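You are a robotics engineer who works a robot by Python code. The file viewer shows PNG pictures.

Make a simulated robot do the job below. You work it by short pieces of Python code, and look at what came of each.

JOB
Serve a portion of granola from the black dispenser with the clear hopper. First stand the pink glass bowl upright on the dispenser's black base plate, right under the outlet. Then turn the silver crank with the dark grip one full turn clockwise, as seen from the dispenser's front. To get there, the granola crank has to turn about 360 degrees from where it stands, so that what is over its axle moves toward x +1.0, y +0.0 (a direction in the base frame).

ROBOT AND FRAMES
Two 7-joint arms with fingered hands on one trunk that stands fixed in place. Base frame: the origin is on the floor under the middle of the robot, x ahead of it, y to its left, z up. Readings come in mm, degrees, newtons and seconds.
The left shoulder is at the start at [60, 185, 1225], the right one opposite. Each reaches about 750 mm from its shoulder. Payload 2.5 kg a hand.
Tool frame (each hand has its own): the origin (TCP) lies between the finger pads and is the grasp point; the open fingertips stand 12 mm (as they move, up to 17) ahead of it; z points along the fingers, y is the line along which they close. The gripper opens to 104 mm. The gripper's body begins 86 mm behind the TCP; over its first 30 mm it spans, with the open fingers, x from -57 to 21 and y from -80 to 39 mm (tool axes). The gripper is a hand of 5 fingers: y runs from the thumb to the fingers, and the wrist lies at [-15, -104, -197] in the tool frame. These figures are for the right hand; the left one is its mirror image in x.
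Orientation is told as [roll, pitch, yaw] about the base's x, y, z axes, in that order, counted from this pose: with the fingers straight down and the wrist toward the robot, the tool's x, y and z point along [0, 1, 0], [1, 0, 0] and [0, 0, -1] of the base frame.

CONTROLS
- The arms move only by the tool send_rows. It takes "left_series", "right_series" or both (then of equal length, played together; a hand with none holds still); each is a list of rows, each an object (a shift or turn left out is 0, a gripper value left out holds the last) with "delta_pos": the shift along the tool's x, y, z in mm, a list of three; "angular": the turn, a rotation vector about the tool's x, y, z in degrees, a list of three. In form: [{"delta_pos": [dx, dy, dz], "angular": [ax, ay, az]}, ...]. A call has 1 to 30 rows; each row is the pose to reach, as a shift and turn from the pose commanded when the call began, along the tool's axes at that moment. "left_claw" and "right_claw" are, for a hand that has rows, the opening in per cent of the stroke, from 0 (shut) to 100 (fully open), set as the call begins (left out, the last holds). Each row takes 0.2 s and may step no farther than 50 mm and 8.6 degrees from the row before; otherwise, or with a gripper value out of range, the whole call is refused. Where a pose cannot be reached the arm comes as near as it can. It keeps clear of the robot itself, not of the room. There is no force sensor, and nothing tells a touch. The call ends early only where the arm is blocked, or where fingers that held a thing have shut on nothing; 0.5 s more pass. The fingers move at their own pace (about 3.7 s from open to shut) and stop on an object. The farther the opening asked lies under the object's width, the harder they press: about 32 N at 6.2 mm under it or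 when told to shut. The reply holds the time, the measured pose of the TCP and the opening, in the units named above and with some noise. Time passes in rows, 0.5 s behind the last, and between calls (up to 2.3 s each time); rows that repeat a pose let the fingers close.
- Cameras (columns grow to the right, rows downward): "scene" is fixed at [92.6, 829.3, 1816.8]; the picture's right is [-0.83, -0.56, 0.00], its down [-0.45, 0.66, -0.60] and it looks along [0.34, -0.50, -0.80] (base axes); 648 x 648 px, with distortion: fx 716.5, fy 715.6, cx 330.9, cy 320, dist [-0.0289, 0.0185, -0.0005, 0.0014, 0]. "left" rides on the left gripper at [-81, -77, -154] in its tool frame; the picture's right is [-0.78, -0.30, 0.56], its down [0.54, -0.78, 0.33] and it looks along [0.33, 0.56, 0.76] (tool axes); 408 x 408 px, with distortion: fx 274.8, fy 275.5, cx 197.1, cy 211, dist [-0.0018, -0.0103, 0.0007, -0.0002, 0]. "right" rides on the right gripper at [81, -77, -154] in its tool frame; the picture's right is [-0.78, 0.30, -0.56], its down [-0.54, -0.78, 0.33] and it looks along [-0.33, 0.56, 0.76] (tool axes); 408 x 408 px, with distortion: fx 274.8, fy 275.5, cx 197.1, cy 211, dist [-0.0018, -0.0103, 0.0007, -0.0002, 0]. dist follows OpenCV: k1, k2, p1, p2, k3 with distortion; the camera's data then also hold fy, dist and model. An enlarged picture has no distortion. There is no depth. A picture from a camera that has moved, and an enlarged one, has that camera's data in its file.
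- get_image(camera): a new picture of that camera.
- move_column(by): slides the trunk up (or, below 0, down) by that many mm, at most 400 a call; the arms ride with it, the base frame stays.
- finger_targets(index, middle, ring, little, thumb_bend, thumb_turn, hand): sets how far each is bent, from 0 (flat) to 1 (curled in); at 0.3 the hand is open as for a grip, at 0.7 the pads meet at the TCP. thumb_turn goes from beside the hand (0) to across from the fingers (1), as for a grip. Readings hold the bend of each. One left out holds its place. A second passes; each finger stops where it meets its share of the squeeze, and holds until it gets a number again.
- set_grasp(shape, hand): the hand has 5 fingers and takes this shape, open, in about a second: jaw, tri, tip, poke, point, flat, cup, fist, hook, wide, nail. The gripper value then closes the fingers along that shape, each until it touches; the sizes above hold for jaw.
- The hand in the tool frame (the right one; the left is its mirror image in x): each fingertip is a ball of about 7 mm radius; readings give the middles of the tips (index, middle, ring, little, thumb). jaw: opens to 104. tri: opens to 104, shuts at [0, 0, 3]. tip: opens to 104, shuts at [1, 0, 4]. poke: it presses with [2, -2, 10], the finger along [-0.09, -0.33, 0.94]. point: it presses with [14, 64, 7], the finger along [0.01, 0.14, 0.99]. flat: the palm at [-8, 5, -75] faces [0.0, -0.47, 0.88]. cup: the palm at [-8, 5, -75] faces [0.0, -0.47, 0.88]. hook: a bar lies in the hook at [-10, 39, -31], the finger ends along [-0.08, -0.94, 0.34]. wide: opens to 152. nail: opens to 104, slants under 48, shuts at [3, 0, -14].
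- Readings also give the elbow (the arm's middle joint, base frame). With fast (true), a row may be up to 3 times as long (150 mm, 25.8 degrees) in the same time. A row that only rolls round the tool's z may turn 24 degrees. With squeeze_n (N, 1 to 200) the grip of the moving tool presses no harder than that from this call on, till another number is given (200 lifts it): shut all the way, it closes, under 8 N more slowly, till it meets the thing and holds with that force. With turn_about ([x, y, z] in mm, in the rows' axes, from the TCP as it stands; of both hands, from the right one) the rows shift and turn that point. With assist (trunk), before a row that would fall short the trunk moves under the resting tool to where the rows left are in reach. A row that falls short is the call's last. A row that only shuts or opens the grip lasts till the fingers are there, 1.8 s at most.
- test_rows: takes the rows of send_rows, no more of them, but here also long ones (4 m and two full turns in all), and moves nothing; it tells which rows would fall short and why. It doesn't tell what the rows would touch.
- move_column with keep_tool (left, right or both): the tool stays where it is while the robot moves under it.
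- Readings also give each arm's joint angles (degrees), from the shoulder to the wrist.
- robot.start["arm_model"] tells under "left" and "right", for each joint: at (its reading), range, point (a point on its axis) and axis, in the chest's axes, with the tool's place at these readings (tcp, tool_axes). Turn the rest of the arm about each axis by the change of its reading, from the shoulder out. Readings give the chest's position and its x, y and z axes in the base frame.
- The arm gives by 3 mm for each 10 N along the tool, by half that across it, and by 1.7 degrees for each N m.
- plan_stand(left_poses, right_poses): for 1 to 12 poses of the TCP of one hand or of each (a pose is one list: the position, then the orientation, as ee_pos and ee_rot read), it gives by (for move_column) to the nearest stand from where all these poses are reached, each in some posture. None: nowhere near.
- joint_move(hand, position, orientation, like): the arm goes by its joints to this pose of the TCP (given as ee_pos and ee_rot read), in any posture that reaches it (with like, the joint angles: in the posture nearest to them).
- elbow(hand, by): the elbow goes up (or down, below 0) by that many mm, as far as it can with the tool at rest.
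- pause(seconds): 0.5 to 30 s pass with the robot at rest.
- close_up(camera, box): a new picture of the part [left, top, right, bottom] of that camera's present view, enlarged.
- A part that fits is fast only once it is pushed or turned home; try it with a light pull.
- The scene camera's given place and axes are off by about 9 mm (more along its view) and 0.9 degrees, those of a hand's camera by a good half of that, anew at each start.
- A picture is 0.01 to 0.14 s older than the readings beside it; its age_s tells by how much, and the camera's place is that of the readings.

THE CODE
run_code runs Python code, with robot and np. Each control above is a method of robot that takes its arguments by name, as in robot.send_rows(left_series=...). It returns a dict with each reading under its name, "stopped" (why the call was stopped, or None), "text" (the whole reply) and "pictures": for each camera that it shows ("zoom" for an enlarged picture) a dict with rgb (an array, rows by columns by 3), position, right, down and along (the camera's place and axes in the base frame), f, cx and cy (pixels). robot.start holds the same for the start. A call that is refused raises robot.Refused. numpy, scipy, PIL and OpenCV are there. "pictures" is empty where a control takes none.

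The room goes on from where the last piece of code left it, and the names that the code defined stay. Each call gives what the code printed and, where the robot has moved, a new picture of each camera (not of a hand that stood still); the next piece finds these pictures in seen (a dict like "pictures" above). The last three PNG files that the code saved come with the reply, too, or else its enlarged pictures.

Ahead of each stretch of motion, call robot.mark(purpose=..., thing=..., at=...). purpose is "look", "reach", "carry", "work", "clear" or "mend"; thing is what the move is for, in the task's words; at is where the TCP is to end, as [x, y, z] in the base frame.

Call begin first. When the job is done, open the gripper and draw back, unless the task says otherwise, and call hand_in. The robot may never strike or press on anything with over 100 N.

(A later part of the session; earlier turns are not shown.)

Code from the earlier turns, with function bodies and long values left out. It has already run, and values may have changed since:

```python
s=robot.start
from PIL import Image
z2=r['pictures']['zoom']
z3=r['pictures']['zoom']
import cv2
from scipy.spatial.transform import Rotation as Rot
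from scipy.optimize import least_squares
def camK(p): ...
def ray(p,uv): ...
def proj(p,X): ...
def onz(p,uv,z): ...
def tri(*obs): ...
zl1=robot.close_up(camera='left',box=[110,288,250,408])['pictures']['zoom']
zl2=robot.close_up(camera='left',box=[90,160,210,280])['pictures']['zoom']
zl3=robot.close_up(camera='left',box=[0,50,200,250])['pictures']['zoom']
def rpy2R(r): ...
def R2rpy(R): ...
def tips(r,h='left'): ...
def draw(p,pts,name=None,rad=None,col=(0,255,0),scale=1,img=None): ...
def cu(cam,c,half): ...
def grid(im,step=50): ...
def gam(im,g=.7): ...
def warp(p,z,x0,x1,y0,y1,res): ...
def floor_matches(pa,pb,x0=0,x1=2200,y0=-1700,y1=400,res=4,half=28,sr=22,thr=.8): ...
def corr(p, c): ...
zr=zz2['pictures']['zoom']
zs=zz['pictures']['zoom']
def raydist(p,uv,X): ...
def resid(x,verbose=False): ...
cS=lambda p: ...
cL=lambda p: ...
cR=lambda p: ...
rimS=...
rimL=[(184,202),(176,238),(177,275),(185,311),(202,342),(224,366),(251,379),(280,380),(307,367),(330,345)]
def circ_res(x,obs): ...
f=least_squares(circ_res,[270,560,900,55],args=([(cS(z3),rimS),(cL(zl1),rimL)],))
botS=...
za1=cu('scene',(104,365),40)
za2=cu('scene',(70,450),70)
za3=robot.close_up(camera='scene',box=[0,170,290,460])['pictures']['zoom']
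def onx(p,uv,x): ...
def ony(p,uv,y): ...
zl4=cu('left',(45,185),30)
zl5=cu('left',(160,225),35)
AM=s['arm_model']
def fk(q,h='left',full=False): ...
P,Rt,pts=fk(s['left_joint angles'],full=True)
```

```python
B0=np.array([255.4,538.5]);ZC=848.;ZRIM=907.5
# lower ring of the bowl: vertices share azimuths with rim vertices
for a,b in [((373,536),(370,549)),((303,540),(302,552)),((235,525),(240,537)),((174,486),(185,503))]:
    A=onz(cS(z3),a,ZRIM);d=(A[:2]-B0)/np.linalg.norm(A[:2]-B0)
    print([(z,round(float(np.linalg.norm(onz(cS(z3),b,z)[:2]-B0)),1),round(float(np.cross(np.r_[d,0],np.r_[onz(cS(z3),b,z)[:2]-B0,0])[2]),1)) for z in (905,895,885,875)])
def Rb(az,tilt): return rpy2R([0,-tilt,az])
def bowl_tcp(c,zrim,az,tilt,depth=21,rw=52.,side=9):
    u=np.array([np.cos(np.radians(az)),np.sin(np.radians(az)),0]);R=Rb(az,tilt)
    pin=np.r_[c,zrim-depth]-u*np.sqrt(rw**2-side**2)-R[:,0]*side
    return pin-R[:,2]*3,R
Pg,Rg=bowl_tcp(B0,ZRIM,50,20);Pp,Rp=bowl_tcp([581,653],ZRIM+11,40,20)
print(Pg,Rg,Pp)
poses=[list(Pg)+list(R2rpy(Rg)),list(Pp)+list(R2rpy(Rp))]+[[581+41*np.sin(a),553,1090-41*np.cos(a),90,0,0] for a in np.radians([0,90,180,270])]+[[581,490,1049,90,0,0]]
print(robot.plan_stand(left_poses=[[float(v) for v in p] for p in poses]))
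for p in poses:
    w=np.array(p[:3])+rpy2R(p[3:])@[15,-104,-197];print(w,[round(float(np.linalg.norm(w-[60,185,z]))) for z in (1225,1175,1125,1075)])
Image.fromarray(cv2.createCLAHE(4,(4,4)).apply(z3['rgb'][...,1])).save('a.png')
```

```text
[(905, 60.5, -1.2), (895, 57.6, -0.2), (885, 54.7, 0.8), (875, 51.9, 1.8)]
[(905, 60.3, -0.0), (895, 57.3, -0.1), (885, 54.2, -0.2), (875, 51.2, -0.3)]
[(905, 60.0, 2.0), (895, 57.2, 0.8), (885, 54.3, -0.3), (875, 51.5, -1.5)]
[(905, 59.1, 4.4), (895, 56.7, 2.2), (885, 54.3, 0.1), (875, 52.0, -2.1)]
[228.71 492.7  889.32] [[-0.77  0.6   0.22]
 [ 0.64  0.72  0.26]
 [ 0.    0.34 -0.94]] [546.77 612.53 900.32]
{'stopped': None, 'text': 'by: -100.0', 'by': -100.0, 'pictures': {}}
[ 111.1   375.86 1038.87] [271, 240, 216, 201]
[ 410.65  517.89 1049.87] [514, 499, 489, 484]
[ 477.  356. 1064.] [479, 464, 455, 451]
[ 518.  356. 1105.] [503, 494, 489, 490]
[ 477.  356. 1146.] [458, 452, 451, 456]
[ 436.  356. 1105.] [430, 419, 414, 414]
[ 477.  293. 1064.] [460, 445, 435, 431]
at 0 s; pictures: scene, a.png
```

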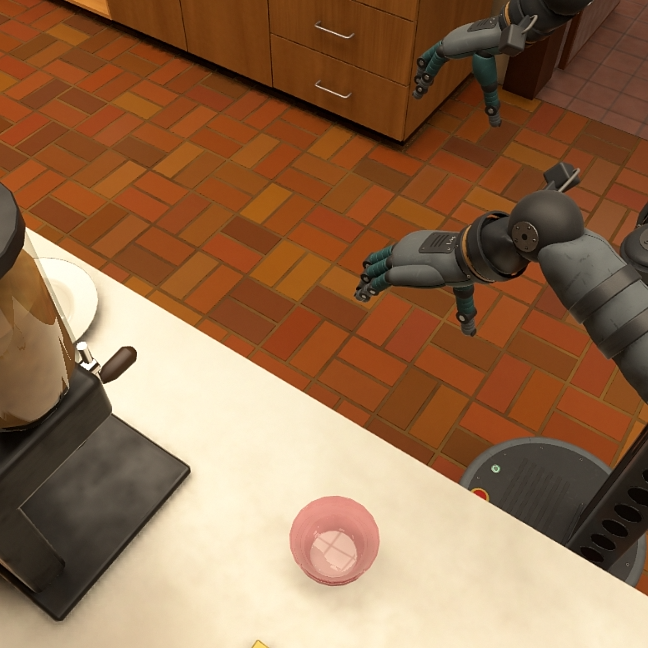

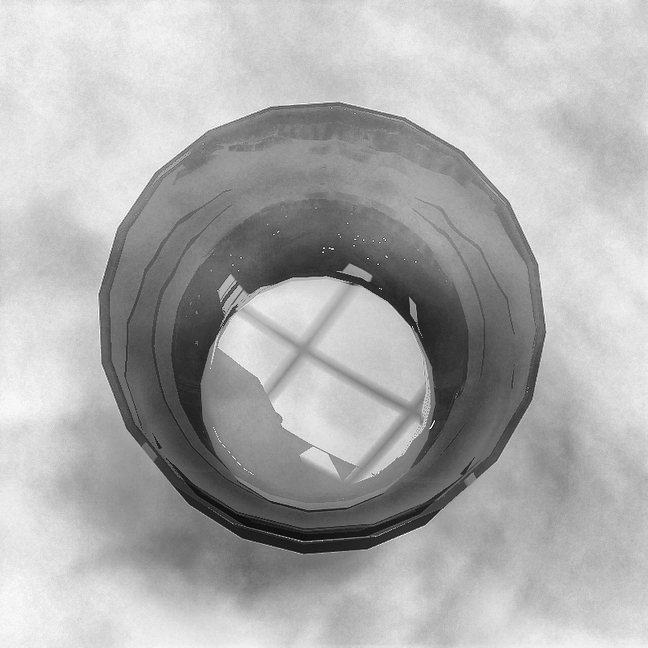

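```python
from scipy.spatial.transform import Slerp
from scipy.interpolate import CubicSpline
CMD={'P':np.array(s['left_ee_pos']),'R':rpy2R(s['left_ee_rot'])}
def rows_of(path):
    return [{'delta_pos':[float(v) for v in CMD['R'].T@(np.array(P)-CMD['P'])],'angular':[float(v) for v in Rot.from_matrix(CMD['R'].T@R).as_rotvec(degrees=True)]} for P,R in path]
def ease(n):
    t=np.arange(1,n+1)/n;return .5-.5*np.cos(np.pi*t)
def bez(ctrl,R1,n,R0=None,rspan=(0,1)):
    ctrl=[np.array(c,float) for c in ctrl];R0=CMD['R'] if R0 is None else R0
    sl=Slerp([0,1],Rot.from_matrix([R0,R1]));out=[]
    for t in ease(n):
        c=ctrl
        while len(c)>1: c=[(1-t)*a+t*b for a,b in zip(c,c[1:])]
        out.append((c[0],sl(np.clip((t-rspan[0])/(rspan[1]-rspan[0]),0,1)).as_matrix()))
    return out
def steps(path):
    pp=[(CMD['P'],CMD['R'])]+list(path)
    return max(np.linalg.norm(b[0]-a[0]) for a,b in zip(pp,pp[1:])),max(np.degrees(Rot.from_matrix(a[1].T@b[1]).magnitude()) for a,b in zip(pp,pp[1:]))
def show(r):
    for k in ('stopped','time','left_ee_pos','left_ee_rot','left_opening','left_bend','left_fingertips','left_joint angles','left_elbow','chest position'): print(k,r.get(k))
def go(path,quiet=False,**kw):
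    r=robot.send_rows(left_series=rows_of(path),**kw)
    if r['stopped'] is None: CMD['P'],CMD['R']=np.array(path[-1][0],float),path[-1][1]
    else:
        print(r['text']);CMD['P'],CMD['R']=np.array(r['left_ee_pos']),rpy2R(r['left_ee_rot'])
    if not quiet: show(r);print('cmd',CMD['P'],R2rpy(CMD['R']))
    return r
AZ,TILT=36,20
Pg,Rg=bowl_tcp(B0,ZRIM,AZ,TILT,depth=20,rw=53);Pp,Rp=bowl_tcp([581,653],ZRIM+11,AZ,TILT,depth=20,rw=53)
Rc=rpy2R([90,0,0])
for dz in (0,100):
    o=np.array([0,0,dz])
    route=[(Pg-60*Rg[:,2]+o,Rg),(Pg+o,Rg),(Pg+o+[0,0,40],Rg),(Pp+o+[0,0,25],Rp),(Pp+o,Rp),(Pp-50*Rp[:,2]+o,Rp),(np.array([470,510,980])+o,Rp),(np.array([581,490,1049])+o,Rc)]+[(np.array([581+41*np.sin(a),553,1090-41*np.cos(a)])+o,Rc) for a in np.radians([0,-90,-180,-270,-360])]
    print(dz,robot.test_rows(left_series=rows_of(route))['text'])
```

```text
0 every row is in reach
left fingertips at the last pose, as now bent (base frame): [[638.0, 555.0, 1044.0], [639.0, 556.0, 1061.0], [640.0, 551.0, 1078.0], [637.0, 532.0, 1093.0], [521.0, 554.0, 1050.0]]
100 left hand would fall short: row 1, 2, 3 (row 1: joint 2, 4 at its end (1 is at the shoulder); short by 69.0 mm and 13.0 degrees; another posture of the arm reaches the last pose; with assist the robot looks for a place from which the rows are in reach)
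left fingertips at the last pose, as now bent (base frame): [[638.0, 554.0, 1144.0], [639.0, 555.0, 1161.0], [640.0, 551.0, 1178.0], [637.0, 532.0, 1193.0], [521.0, 553.0, 1150.0]]
at 0 s; pictures: scene
```

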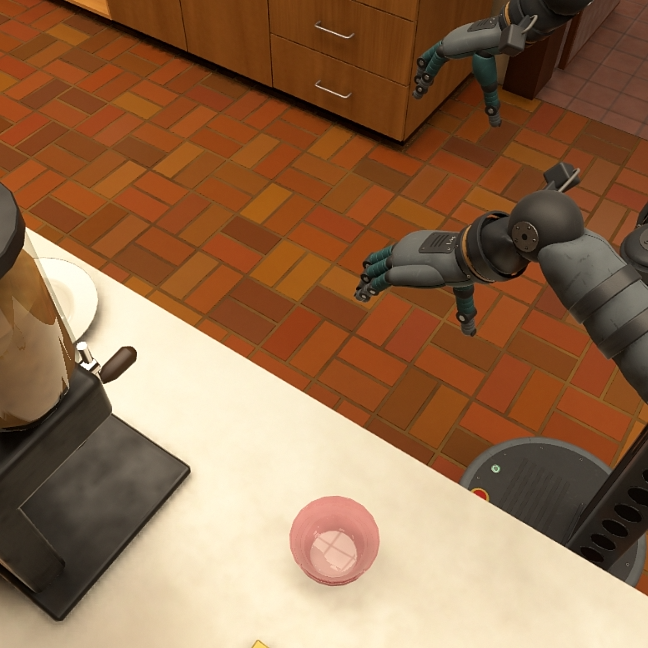

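```python
Ppre=Pg-58*Rg[:,2]
path=bez([CMD['P'],CMD['P']+[-10,60,-80],Ppre-60*Rg[:,2],Ppre],Rg,13)
print(steps(path))
t1=robot.test_rows(left_series=rows_of(path+[(Pg,Rg),(Pg+[0,0,40],Rg),(Pp+[8,8,25],Rp),(Pp+[8,8,-8],Rp)]))['text'];print(t1)
if t1.startswith('every'):
    robot.mark(purpose='reach',thing='pink glass bowl',at=[float(v) for v in Pg])
    r1=go(path,left_claw=42)
```

```text
(np.float64(38.16955818885003), np.float64(4.935934400218713))
left hand would fall short: row 7, 8, 9, 10, 16 (row 7: joint 2 at its end (1 is at the shoulder); short by 24.0 mm and 3.0 degrees; another posture of the arm reaches the last pose; with assist the robot looks for a place from which the rows are in reach)
left fingertips at the last pose, as now bent (base frame): [[599.0, 649.0, 912.0], [590.0, 663.0, 911.0], [580.0, 677.0, 915.0], [563.0, 684.0, 932.0], [506.0, 589.0, 873.0]]
at 0 s; pictures: scene
```

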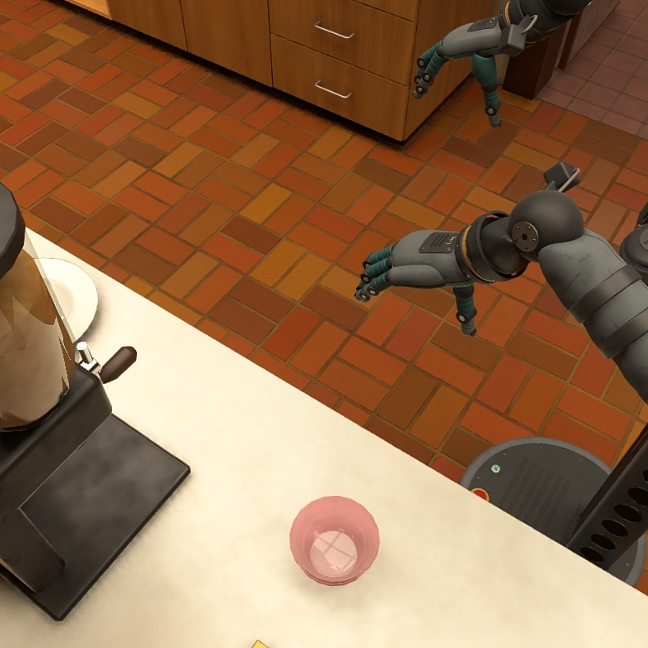

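```python
def T(path): return robot.test_rows(left_series=rows_of(path))['text'].split('\n')[0][:170]
for az in (15,25,36):
  for tl_ in (20,):
    Pg_,Rg_=bowl_tcp(B0,ZRIM,az,tl_,depth=20,rw=53);Ppre_=Pg_-55*Rg_[:,2]
    Pp_,Rp_=bowl_tcp([581,653],ZRIM+11,42,tl_,depth=20,rw=53)
    path=bez([CMD['P'],(CMD['P']+Ppre_)/2+[10,20,0],Ppre_],Rg_,12)
    for e in (0,4,8):
        print(az,tl_,e,T(path+[(Pg_,Rg_),(Pg_+[0,0,35],Rg_),(Pp_+[e,e,20],Rp_),(Pp_+[e,e,-e],Rp_)]))
rng=np.array(AM['left']['range'])
def ik_all(P,R,chest=(3.2,2.3,1225.1),n=60,seed=0):
    g=np.random.default_rng(seed);out=[]
    for i in range(n):
        q0=g.uniform(rng[:,0],rng[:,1])
        def f(q):
            p,r=fk(q);return np.r_[p+chest-P,3*Rot.from_matrix(R.T@r).as_rotvec(degrees=True)]
        z=least_squares(f,q0,bounds=(rng[:,0],rng[:,1]),max_nfev=60)
        if z.cost<.1: out.append(np.r_[z.x,fk(z.x,full=True)[2][3]+chest])
    return np.array(sorted(out,key=lambda a:a[-1]))
print(ik_all(Pg,Rg,n=30).round());print(ik_all(Pp_,Rp_,n=30).round())
```

```text
15 20 0 left hand would fall short: row 15, 16 (row 15: joint 1, 5 at its end (1 is at the shoulder); short by 63.0 mm and 4.0 degrees; another posture of the arm reaches the las
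15 20 4 left hand would fall short: row 15, 16 (row 15: joint 1, 5 at its end (1 is at the shoulder); short by 68.0 mm and 5.0 degrees; another posture of the arm reaches the las
15 20 8 left hand would fall short: row 15, 16 (row 15: joint 1, 5 at its end (1 is at the shoulder); short by 74.0 mm and 5.0 degrees; another posture of the arm reaches the las
25 20 0 every row is in reach
25 20 4 every row is in reach
25 20 8 every row is in reach
36 20 0 every row is in reach
36 20 4 every row is in reach
36 20 8 every row is in reach
[[   1.   -7.   88.  121.   42.  -76.  -49.   68.  174.  955.]
 [ -37.    5.   60.  121. -134.   45.  166.  -94.  225. 1007.]
 [  39.    1.  115.  120.   22.  -98.  -83.  224.  209. 1011.]
 [ -41.    7.   58.  121. -135.   42.  171. -106.  236. 1018.]
 [  46.    5.  120.  121. -163.  100.   90.  245.  224. 1032.]
 [  46.    5.  120.  121. -164.  100.   89.  247.  226. 1034.]
 [ -55.   17.   50.  121.   36.  -30.   13. -139.  278. 1068.]
 [ -63.   24.   47.  121.   24.  -25.   34. -148.  306. 1103.]
 [ -64.   25.   46.  121.   21.  -24.   37. -149.  311. 1109.]
 [ -65.   26.   46.  121.   19.  -24.   41. -149.  315. 1113.]
 [ -66.   26.   46.  121.   18.  -24.   42. -149.  316. 1115.]
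 [ -66.   26.   45.  121.   17.  -23.   43. -149.  317. 1116.]
 [  86.   36.  138.  121.  159.   98.   38.  269.  355. 1195.]
 [  79.  126. -136.  121.  -41.  -35.  130.  -85.  413. 1239.]
 [ 109.   54.  136.  121.  -35.  -86. -164.  205.  412. 1260.]
 [ 118.   59.  133.  121.  142.   82.   10.  179.  424. 1273.]
 [ -59.  120.  -48.  120.  -39.  -81. -172.  172.  427. 1276.]
 [  33.  110. -111.  121.  133.   54.  -22.   13.  445. 1286.]
 [ 162.   70.  106.  121.  -45.  -67.  172.   88.  446. 1293.]
 [ 170.   71.  101.  121.  134.   65.  -10.   76.  447. 1294.]
 [ 164.   70.  105.  121.  -45.  -66.  171.   85.  446. 1294.]]
[[  54.   24.   64.   36.  164.   30.  154.  258.  312. 1091.]
 [  44.   51.  -32.   36.   27.  -27.   37.  198.  387. 1109.]
 [  56.   56.  -70.   36.   38.  -21.   57.  202.  399. 1139.]
 [  74.   25.  119.   36.  139.   20.  111.  288.  314. 1153.]
 [  64.   57.  -92.   36. -138.   18. -112.  208.  401. 1155.]
 [  67.   57.  -98.   36. -137.   17. -108.  210.  401. 1159.]
 [  77.   26.  125.   36.  -43.  -18.  -75.  288.  318. 1160.]
 [  73.   56. -115.   36.   45.  -15.   82.  218.  398. 1170.]]
at 0 s; pictures: scene
```

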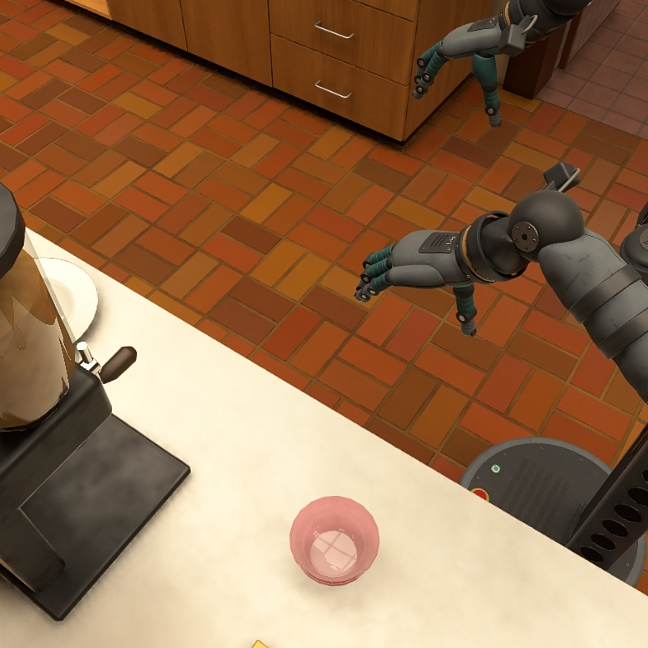

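```python
AZP=40
Pp,Rp=bowl_tcp([581,653],ZRIM+11,AZP,TILT,depth=20,rw=53)
Ppre=Pg-55*Rg[:,2]
path=bez([CMD['P'],(CMD['P']+Ppre)/2+[10,20,0],Ppre],Rg,12)
carry=bez([Pg,Pg+[0,0,45],Pg+[60,20,45],Pp+[-120,-40,22],Pp+[0,0,20]],Rp,9,R0=Rg)
rest=[(Pp,Rp),(Pp-50*Rp[:,2],Rp),(np.array([480,500,980]),Rp),(np.array([581,490,1049]),Rc)]+[(np.array([581+41*np.sin(a),553,1090-41*np.cos(a)]),Rc) for a in np.radians([0,-90,-180,-270])]
t1=T(path+[(Pg,Rg)]+carry+rest);print(steps(path),t1)
if t1.startswith('every'):
    robot.mark(purpose='reach',thing='pink glass bowl',at=[float(v) for v in Pg])
    r1=go(path,left_claw=42)
```

```text
(np.float64(36.873046939647175), np.float64(5.299274152263179)) every row is in reach
stopped None
time 2.9
left_ee_pos [202.5, 487.7, 943.3]
left_ee_rot [-0.1, -19.9, 35.9]
left_opening 43.7
left_bend [0.53, 0.53, 0.53, 0.53, 0.53, 1.0]
left_fingertips [[-6.3, 29.3, 4.0], [10.6, 28.8, 4.0], [26.7, 28.7, 0.3], [42.0, 32.1, -11.7], [0.4, -30.2, 3.0]]
left_joint angles [88.9, 147.2, -125.8, 131.0, -4.5, -22.7, 82.5]
left_elbow [-156.1, 344.1, 1219.6]
chest position [2.3, 2.1, 1224.4]
cmd [202.39 488.86 942.  ] [  0. -20.  36.]
at 3 s; pictures: scene, left
```

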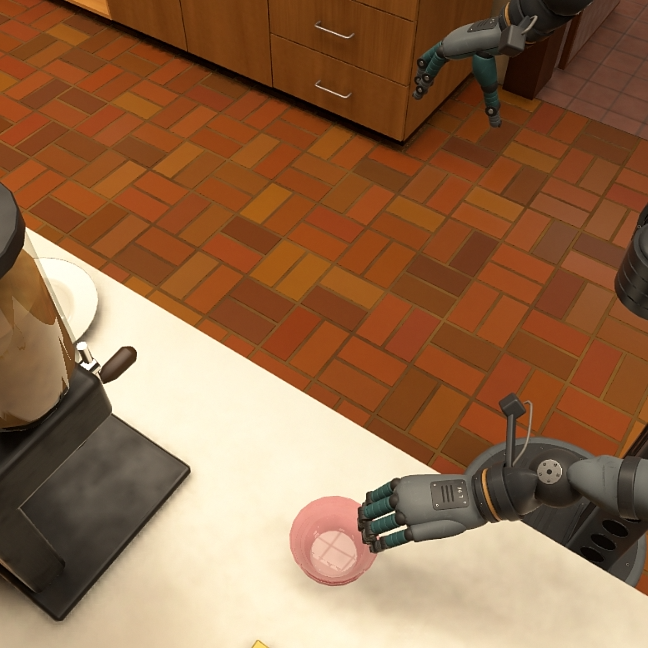

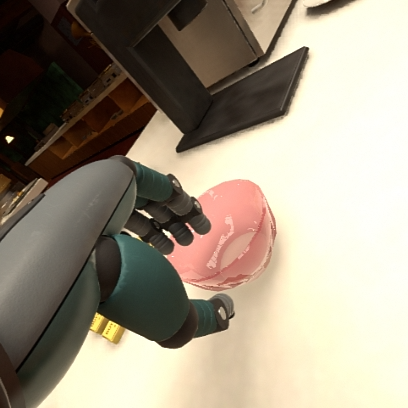

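```python
L1=seen['left']
def circle(c,r,z,n=40): 
    a=np.linspace(0,2*np.pi,n,endpoint=False);return np.stack([c[0]+r*np.cos(a),c[1]+r*np.sin(a),np.full(n,z)],1)
m1=cu('left',(222,235),65);m2=cu('left',(185,20),40);m3=cu('left',(243,95),72);m4=cu('left',(140,50),70)
i1=draw(cL(m1),np.vstack([circle(B0,58.2,ZRIM),circle(B0,33,ZC,20)]))
i2=draw(cL(m2),circle([581,653],23,1007,20),img=grid(gam(m2['rgb'],.5)))
i3=draw(cL(m3),[[494,554,858],[494,810,858],[668,554,858],[668,810,858]],img=grid(gam(m3['rgb'],.5)))
i4=draw(cL(m4),[[533,754,1052],[533,607,1052],[629,754,1052]],img=grid(gam(m4['rgb'],.5)))
Image.fromarray(np.vstack([np.hstack([i1,i2]),np.hstack([i3,i4])])).resize((1224,1224),Image.BICUBIC).save('a.png')
n1=cu('scene',(180,470),20);n2=cu('scene',(58,605),25)
Image.fromarray(np.hstack([grid(gam(n1['rgb'],.5)),grid(gam(n2['rgb'],.5))])).save('b.png')
```

```text
at 3 s; pictures: a.png, b.png
```

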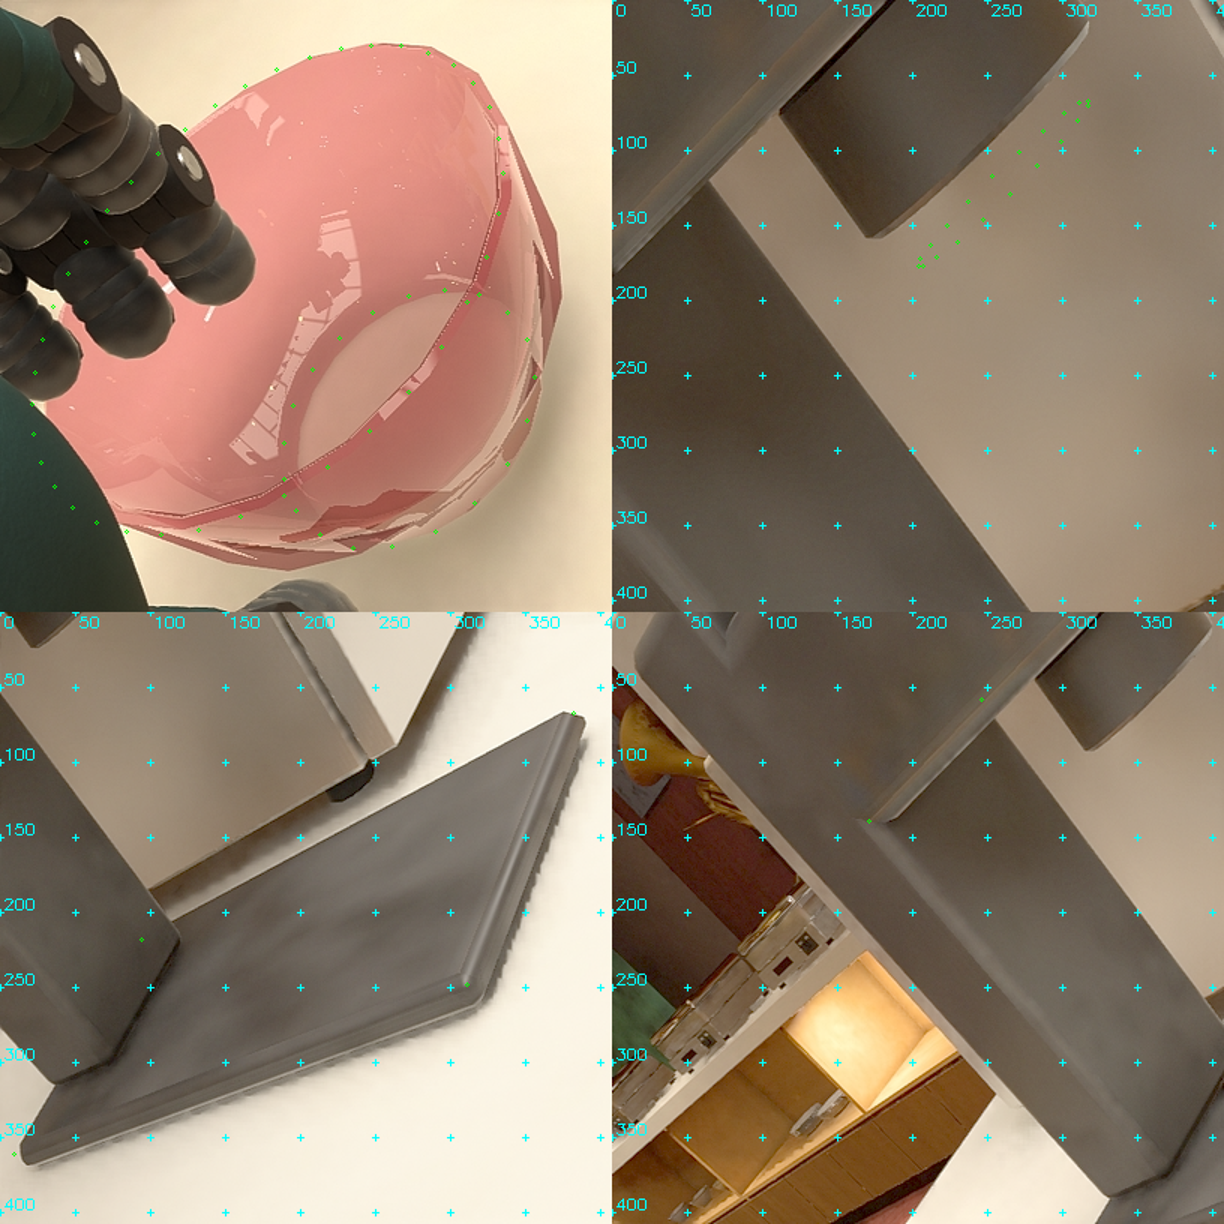

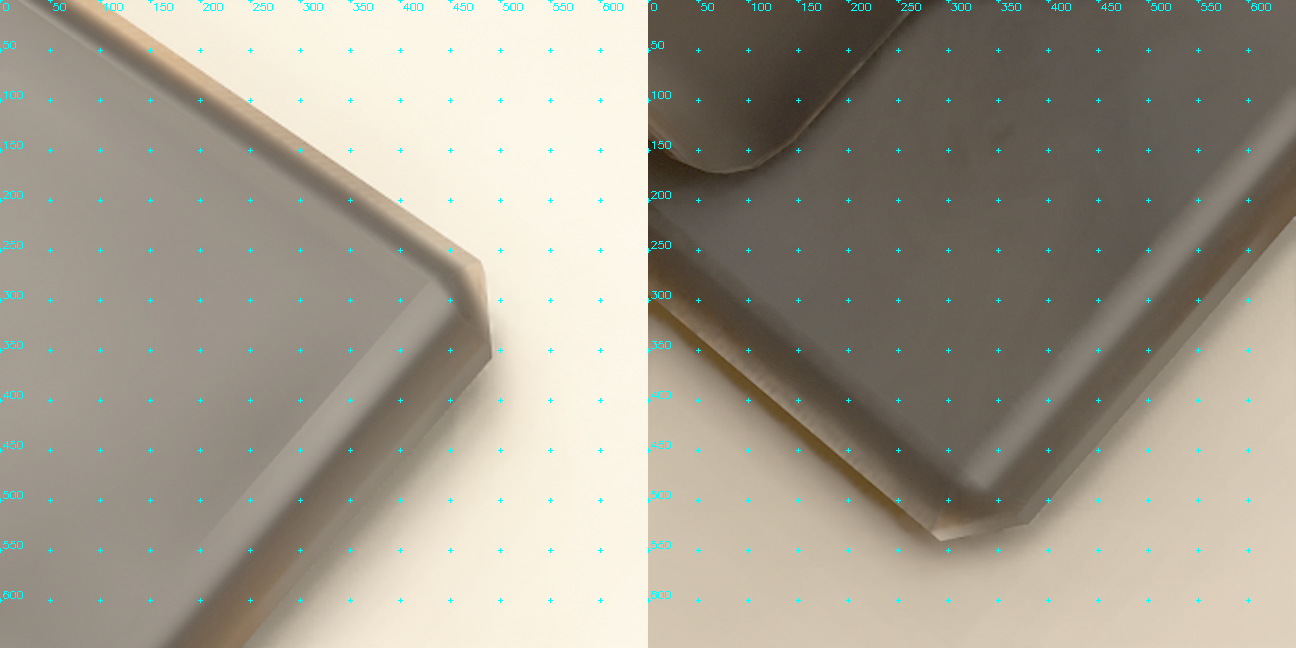

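```python
O=onx(cL(m2),(245,87),581);print('outlet',O)
o,v1=ray(cL(m2),(171,157));_,v2=ray(cL(m2),(317,16));print('dia',np.linalg.norm(v1-v2)*np.linalg.norm(O-o))
print('sliver',[onx(cS(za2),(385,305),x) for x in (552,555,558)])
print('corner',tri((cS(n1),(435,280)),(cL(m3),(305,245))),tri((cS(n2),(325,470)),(cL(m3),(20,354))))
print([onz(cL(m3),u,858) for u in [(376,68),(305,245),(119,218),(72,299)]])
def carry_path(n=20):
    return bez([Pg,Pg+[0,0,50],Pg+[60,20,50],Pp+[-120,-40,26],Pp+[0,0,20]],Rp,n,R0=Rg)
print(T([(Pg,Rg)]+carry_path()+rest))
```

```text
outlet [ 581.    650.18 1017.12]
dia 57.919759319516515
sliver [array([ 552.  ,  652.79, 1015.88]), array([ 555.  ,  651.69, 1010.81]), array([ 558.  ,  650.59, 1005.74])]
corner (array([496.75, 557.3 , 859.64]), [0.2, 0.2]) (array([500.11, 805.75, 854.47]), [2.9, 2.9])
[array([671.53, 558.67, 858.  ]), array([499.27, 559.01, 858.  ]), array([643.73, 768.44, 858.  ]), array([546.77, 768.86, 858.  ])]
every row is in reach
at 3 s; pictures: scene
```

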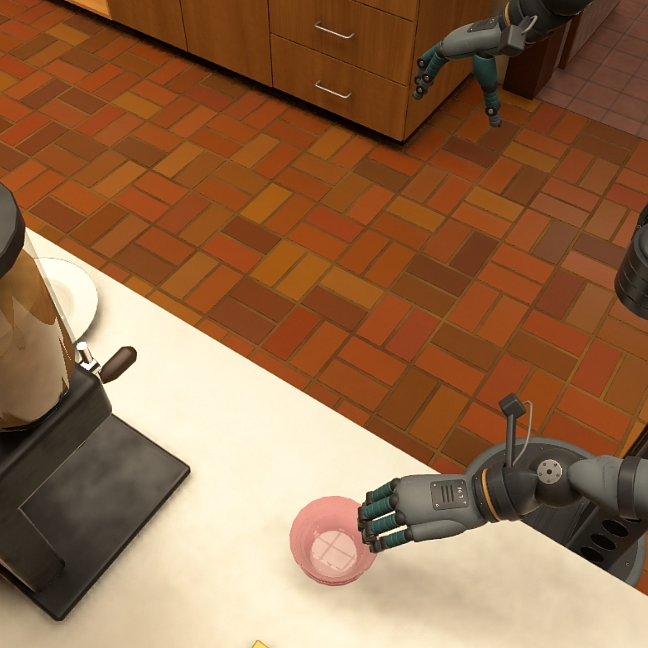

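```python
OUT=np.array([581.,651.5]);ZP=860.
Pg,Rg=bowl_tcp(B0,ZRIM,AZ,TILT,depth=25,rw=51.5)
Pp,Rp=bowl_tcp(OUT,ZRIM+ZP-ZC,AZP,TILT,depth=25,rw=51.5)
rest[0]=(Pp,Rp)
path=bez([CMD['P'],Pg],Rg,6)
t1=T(path+carry_path(16)+rest);print(t1)
if t1.startswith('every'):
    robot.mark(purpose='reach',thing='pink glass bowl',at=[float(v) for v in Pg])
    r=go(path,left_claw=36)
    if r['stopped'] is None and np.linalg.norm(np.array(r['left_ee_pos'])-Pg)<4:
        r2=go([(Pg,Rg)],left_claw=0)
```

```text
every row is in reach
stopped None
time 5.0
left_ee_pos [217.2, 500.0, 887.1]
left_ee_rot [-0.1, -19.9, 35.9]
left_opening 35.0
left_bend [0.56, 0.56, 0.56, 0.55, 0.57, 1.0]
left_fingertips [[-5.6, 24.6, 3.8], [10.4, 26.3, 4.7], [26.7, 26.0, 0.0], [41.4, 28.9, -11.5], [0.4, -26.3, 3.0]]
left_joint angles [98.1, 139.6, -138.7, 120.3, -22.3, -23.8, 96.8]
left_elbow [-133.0, 370.9, 1183.5]
chest position [1.6, 2.4, 1225.3]
cmd [218.84 500.81 885.32] [  0. -20.  36.]
stopped None
time 7.1
left_ee_pos [217.4, 500.0, 887.2]
left_ee_rot [0.0, -19.9, 35.8]
left_opening 2.9
left_bend [0.68, 0.71, 0.68, 0.63, 0.7, 1.0]
left_fingertips [[-3.1, 10.1, 3.8], [9.2, 5.7, 3.9], [26.8, 10.1, -0.1], [43.0, 18.1, -12.5], [-2.5, -3.7, 1.2]]
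left_joint angles [98.1, 139.6, -138.7, 120.3, -22.4, -23.8, 96.8]
left_elbow [-133.0, 370.9, 1183.5]
chest position [1.7, 2.3, 1225.3]
cmd [218.84 500.81 885.32] [  0. -20.  36.]
at 7 s; pictures: scene, left
```

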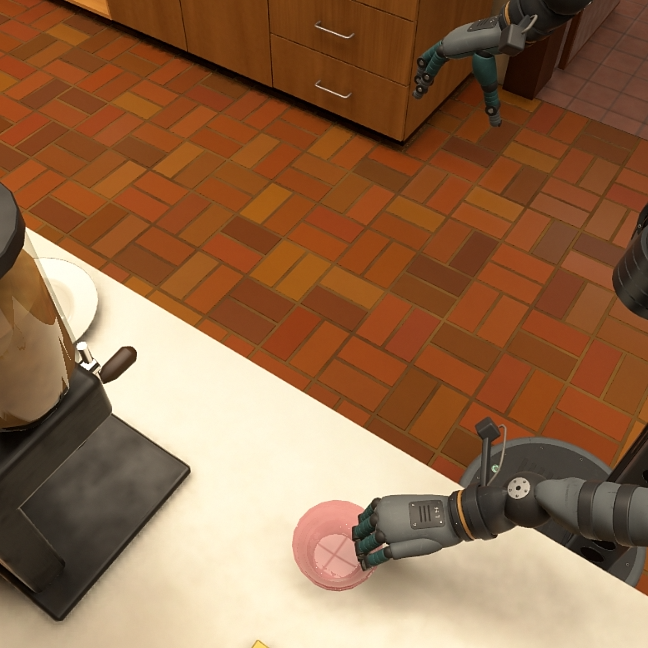

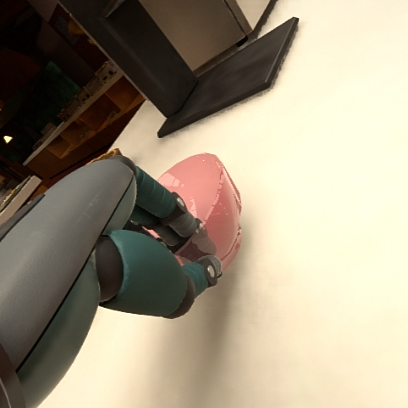

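```python
g1=cu('scene',(337,546),60);g2=cu('left',(200,212),68)
Image.fromarray(np.hstack([grid(g1['rgb']),cv2.resize(grid(g2['rgb']),(648,648),interpolation=cv2.INTER_CUBIC)])).save('a.png')
from scipy.spatial import ConvexHull
def pink_edge(p,dark_ok=False):
    im=cv2.GaussianBlur(p['rgb'],(0,0),.8).astype(float);r,g,b=im[...,0],im[...,1],im[...,2]
    m=((r-g)>.16*r)&((g-b)<.55*(r-g))&(r>70)
    m=cv2.morphologyEx(m.astype(np.uint8),cv2.MORPH_OPEN,np.ones((3,3),np.uint8))
    cs,_=cv2.findContours(m,cv2.RETR_EXTERNAL,cv2.CHAIN_APPROX_NONE);c=max(cs,key=cv2.contourArea)
    hull=cv2.convexHull(c);c=c[:,0,:].astype(float);ctr=hull[:,0,:].mean(0);out=[]
    for q in c[::6]:
        if cv2.pointPolygonTest(hull,(q[0],q[1]),True)>2: continue
        d=(q-ctr)/np.linalg.norm(q-ctr);w=(q+6*d).astype(int)
        if min(w)<0 or max(w)>=im.shape[0]: continue
        if dark_ok or im[w[1],w[0]].mean()>135: out.append(q+.5*d)
    return np.array(out)
def bowl_pts(prof,c,n):
    n=np.array(n)/np.linalg.norm(n);a=np.cross([0,1,0],n);a/=np.linalg.norm(a);b=np.cross(n,a)
    th=np.linspace(0,2*np.pi,48,endpoint=False)
    return np.vstack([c+n*h+r*(np.outer(np.cos(th),a)+np.outer(np.sin(th),b)) for h,r in prof])
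def sil_res(p,e,P):
    H=ConvexHull(proj(p,P)).equations
    return (e@H[:,:2].T+H[:,2]).max(1)*np.linalg.norm(P.mean(0)-p['position'])/p['f']
def mkprof(R,rb,H,k): return [(H*t,rb+(R-rb)*(1-(1-t)**k)) for t in np.linspace(0,1,10)]
obs=[(cS(z3),pink_edge(z3)),(cL(m1),pink_edge(m1))]
f=least_squares(lambda x:np.concatenate([sil_res(p,e,bowl_pts(mkprof(*x[2:]),np.array([x[0],x[1],ZC]),[0,0,1])) for p,e in obs]),[255,538,58,32,59,2.2],loss='soft_l1',diff_step=1e-4)
print(f.x,f.fun.std());PROF=mkprof(*f.x[2:])
def fit_bowl(obs,c0):
    f=least_squares(lambda x:np.concatenate([sil_res(p,e,bowl_pts(PROF,x[:3],[(x[3]-500)/100,(x[4]-500)/100,1])) for p,e in obs]),list(c0)+[500,500],loss='soft_l1',diff_step=1e-4)
    n=np.array([(f.x[3]-500)/100,(f.x[4]-500)/100,1]);n/=np.linalg.norm(n)
    print('bowl foot',f.x[:3],'axis',n,'tilt',np.degrees(np.arccos(n[2])),'rms',f.fun.std(),[len(e) for _,e in obs]);return f.x[:3],n
fit_bowl(obs,[255,538,848])
c,n=fit_bowl([(cS(g1),pink_edge(g1)),(cL(g2),pink_edge(g2))],[255,538,848])
P_=bowl_pts([PROF[0],PROF[-1]],c,n)
Image.fromarray(np.hstack([draw(cS(g1),P_),draw(cL(g2),P_,scale=648/408)])).save('b.png')
```

```text
[256.07 537.37  57.6   14.57  58.81   2.82] 0.7434158304567557
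bowl foot [256.32 538.07 847.9 ] axis [-0.   -0.01  1.  ] tilt 0.8747471708333602 rms 0.7319008533794189 [210, 108]
bowl foot [250.11 541.58 849.88] axis [-0.02 -0.01  1.  ] tilt 1.1756694376130097 rms 0.5110938301452539 [165, 58]
at 7 s; pictures: a.png, b.png
```

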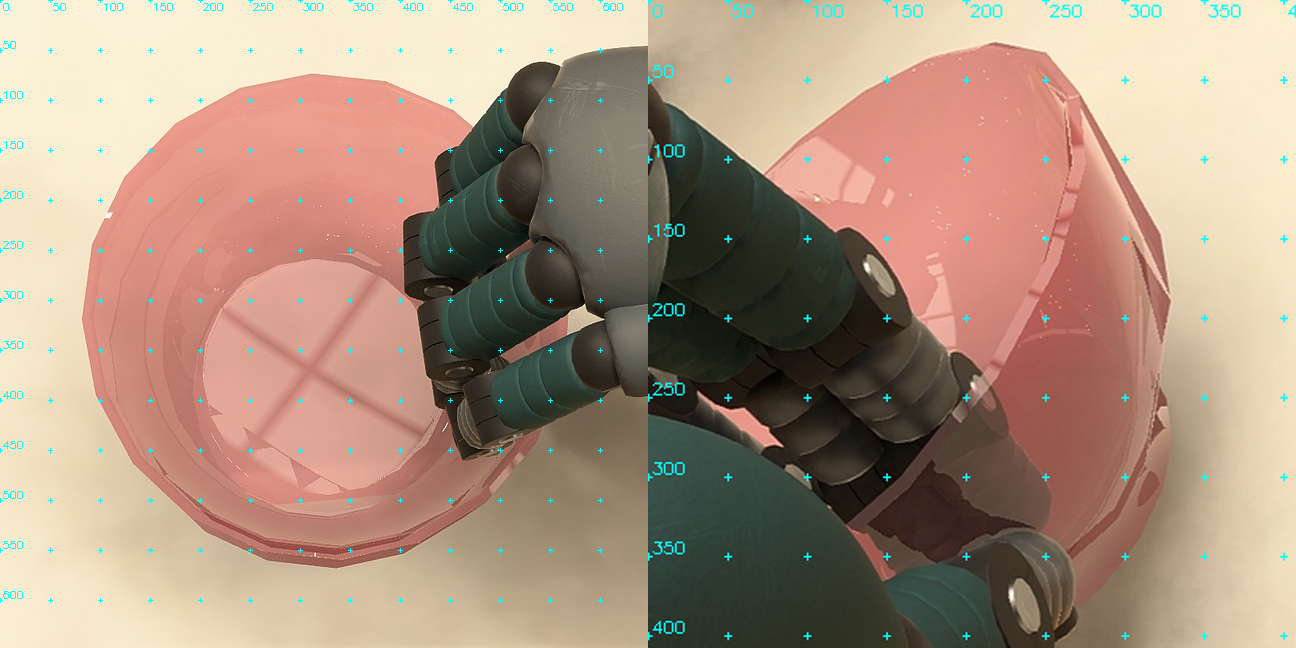

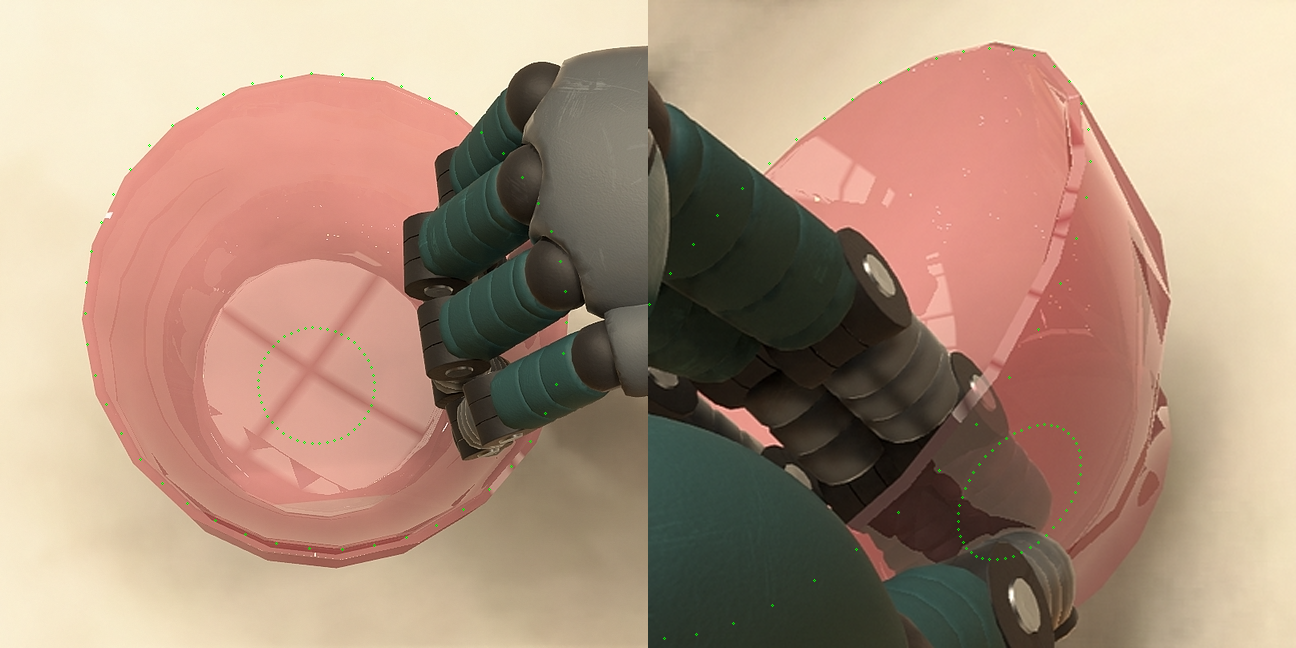

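```python
Pm=np.array(r2['left_ee_pos']);Rm=rpy2R(r2['left_ee_rot'])
foot_t=Rm.T@(np.array([249.3,541.8,ZC+.5])-Pm)
Pp=np.r_[OUT,ZP]-Rp@foot_t;print(Pp)
P0=CMD['P']
path=bez([P0,P0+[0,0,55],P0+[50,15,58],Pp+[-120,-45,42],Pp+[0,0,20]],Rp,20)
rest[0]=(Pp,Rp)
t1=T(path+rest);print(steps(path),t1)
if t1.startswith('every'):
    robot.mark(purpose='carry',thing='pink glass bowl',at=[float(v) for v in Pp])
    r3=go(path)
```

```text
[552.2  607.43 898.61]
(np.float64(37.034618845287056), np.float64(0.31286893008047306)) every row is in reach
stopped None
time 12.3
left_ee_pos [550.0, 608.8, 920.9]
left_ee_rot [0.0, -20.0, 40.2]
left_opening 1.3
left_bend [0.67, 0.71, 0.7, 0.68, 0.7, 1.0]
left_fingertips [[-6.2, 10.2, 4.4], [11.3, 4.7, 3.0], [27.1, 9.1, 0.2], [39.8, 13.4, -13.2], [-2.4, -3.8, 0.9]]
left_joint angles [81.8, 59.6, -123.4, 44.3, 42.5, -15.7, 85.7]
left_elbow [208.7, 407.7, 1195.3]
chest position [3.4, 3.2, 1225.8]
cmd [552.2  607.43 918.61] [  0. -20.  40.]
at 12 s; pictures: scene, left
```

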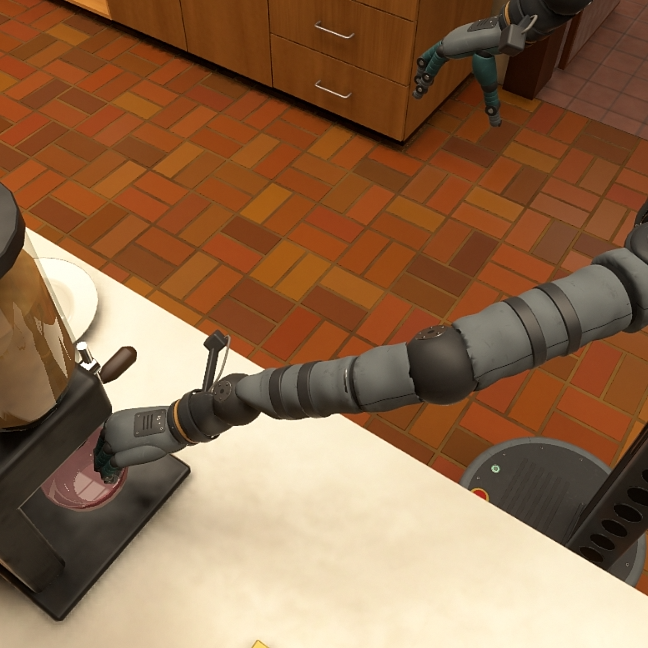

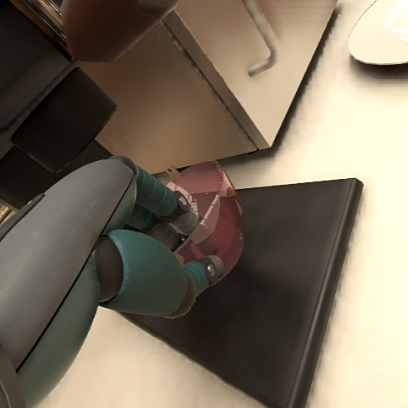

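```python
L3=seen['left'];S3=seen['scene']
h1=cu('scene',(85,470),55);h2=cu('left',(200,220),68);h3=cu('left',(65,120),62);h4=cu('left',(110,60),75)
def ov(p,e):
    im=grid(gam(p['rgb'],.7))
    for q in e: cv2.circle(im,(int(q[0]),int(q[1])),1,(0,255,0),1)
    return cv2.resize(im,(648,648),interpolation=cv2.INTER_CUBIC)
e1=pink_edge(h1,True);e2=pink_edge(h2,True)
Image.fromarray(np.hstack([ov(h1,[]),ov(h2,[])])).save('a.png')
Image.fromarray(np.hstack([draw(cL(h3),circle(OUT,29,1017),img=grid(gam(h3['rgb'],.5))),grid(gam(h4['rgb'],.5))])).resize((1224,612),Image.BICUBIC).save('b.png')
```

```text
at 12 s; pictures: a.png, b.png
```

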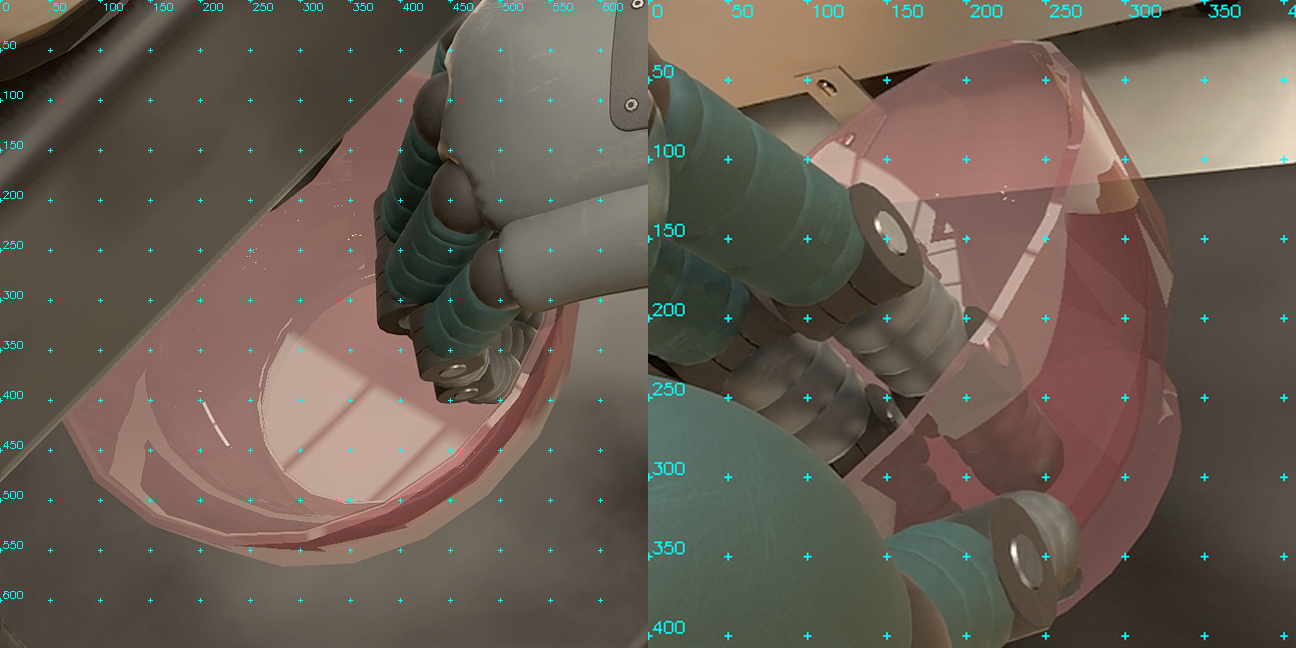

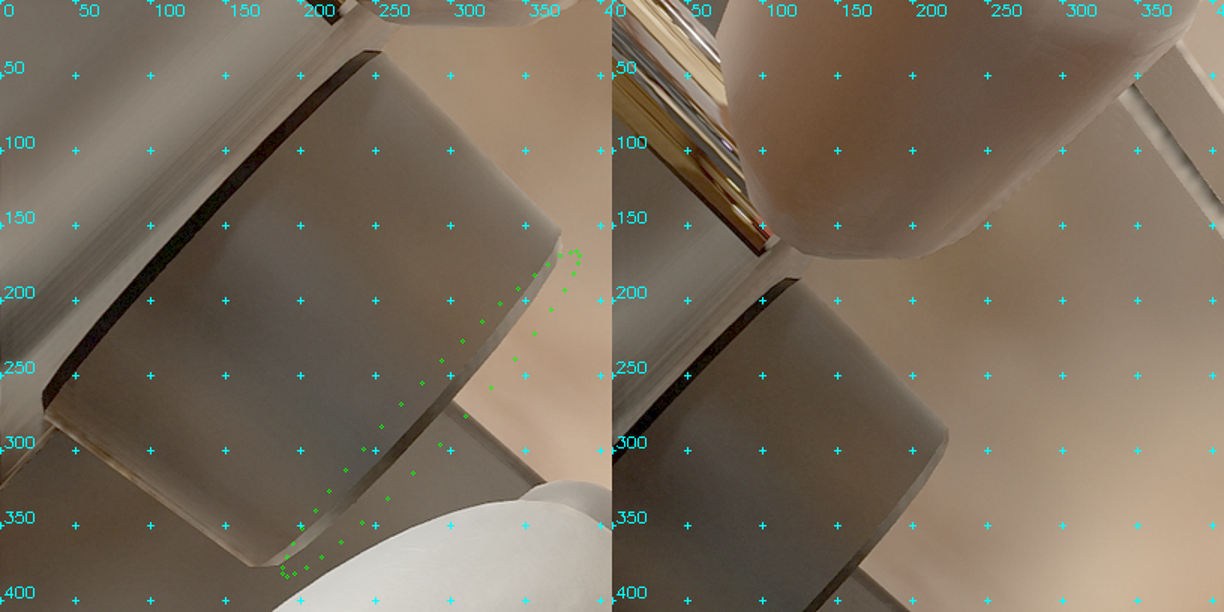

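```python
k=408/648
def rim_fit(obs,c0,R=58.0):
    def res(x):
        n=np.array([(x[3]-500)/100,(x[4]-500)/100,1]);n/=np.linalg.norm(n)
        a=np.cross([0,1,0],n);a/=np.linalg.norm(a);b=np.cross(n,a);th=np.linspace(0,2*np.pi,180,endpoint=False)
        P=x[:3]+R*(np.outer(np.cos(th),a)+np.outer(np.sin(th),b));out=[]
        for p,rim,sil in obs:
            out.append(sil_res(p,np.array(rim,float),P))
            if len(sil): out.append(.6*sil_res(p,np.array(sil,float),bowl_pts(PROF,x[:3]-59*n,n)))
        return np.concatenate(out)
    f=least_squares(res,list(c0)+[500,500],diff_step=1e-4)
    n=np.array([(f.x[3]-500)/100,(f.x[4]-500)/100,1]);n/=np.linalg.norm(n)
    print('rim',f.x[:3],'axis',n,'tilt',np.degrees(np.arccos(n[2])),'foot',f.x[:3]-59*n,'rms',f.fun.std());return f.x[:3],n
rimh1=[(63,420),(96,478),(158,526),(228,545),(308,540),(385,516),(452,480),(503,430),(528,380),(410,73)]
silh1=[(282,565),(355,562),(425,540),(492,494),(540,434),(570,370),(579,305)]
cv=lambda L:[((x-648)*k,y*k) for x,y in L]
rimh2=cv([(806,155),(830,130),(880,90),(945,55),(1000,41),(1045,41),(1072,60),(1084,110),(1072,190),(1030,275),(975,350),(905,425),(850,475)])
silh2=cv([(1160,210),(1172,280),(1181,430),(1155,510),(1100,580)])
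c3,n3=rim_fit([(cS(h1),rimh1,silh1),(cL(h2),rimh2,silh2)],[581,651,938])
rimg2=cv([(765,175),(800,140),(870,88),(940,55),(995,42),(1046,52),(1078,92),(1084,160),(1065,255),(1020,340),(965,418),(850,525)])
rimg1=[(312,73),(240,88),(175,124),(124,178),(92,245),(83,318),(95,395),(132,462),(185,515),(250,549),(320,558),(400,545),(455,519),(386,81),(450,112)]
c2,n2=rim_fit([(cS(g1),rimg1,[]),(cL(g2),rimg2,pink_edge(g2))],[250,541,908])
print('outlet',tri((cL(h3),(272,266)),(cL(m2),(244,87))),onx(cL(h3),(272,266),581))
P_=bowl_pts([(0,33),PROF[-1]],c3-59*n3,n3)
Image.fromarray(np.hstack([draw(cS(h1),P_),draw(cL(h2),P_,scale=648/408)])).save('b.png')
print('plate',tri((cL(L3),(355,178)),(cL(m3),(376,68))),[onz(cL(L3),u,860) for u in [(355,178),(240,189),(296,405)]])
```

```text
rim [578.95 655.6  935.75] axis [0.01 0.11 0.99] tilt 6.594102417606423 foot [578.11 648.88 877.14] rms 1.68971184273891
rim [249.35 542.05 908.41] axis [-0.02  0.02  1.  ] tilt 1.9810851093093307 foot [250.79 540.61 849.44] rms 0.5413155637608977
outlet (array([ 579.28,  649.39, 1018.71]), [1.2, 1.2]) [ 581.    653.64 1019.49]
plate (array([668.61, 556.75, 859.07]), [0.7, 0.7]) [array([667.87, 555.55, 860.  ]), array([667.41, 677.03, 860.  ]), array([500.2 , 552.35, 860.  ])]
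at 12 s; pictures: b.png
```

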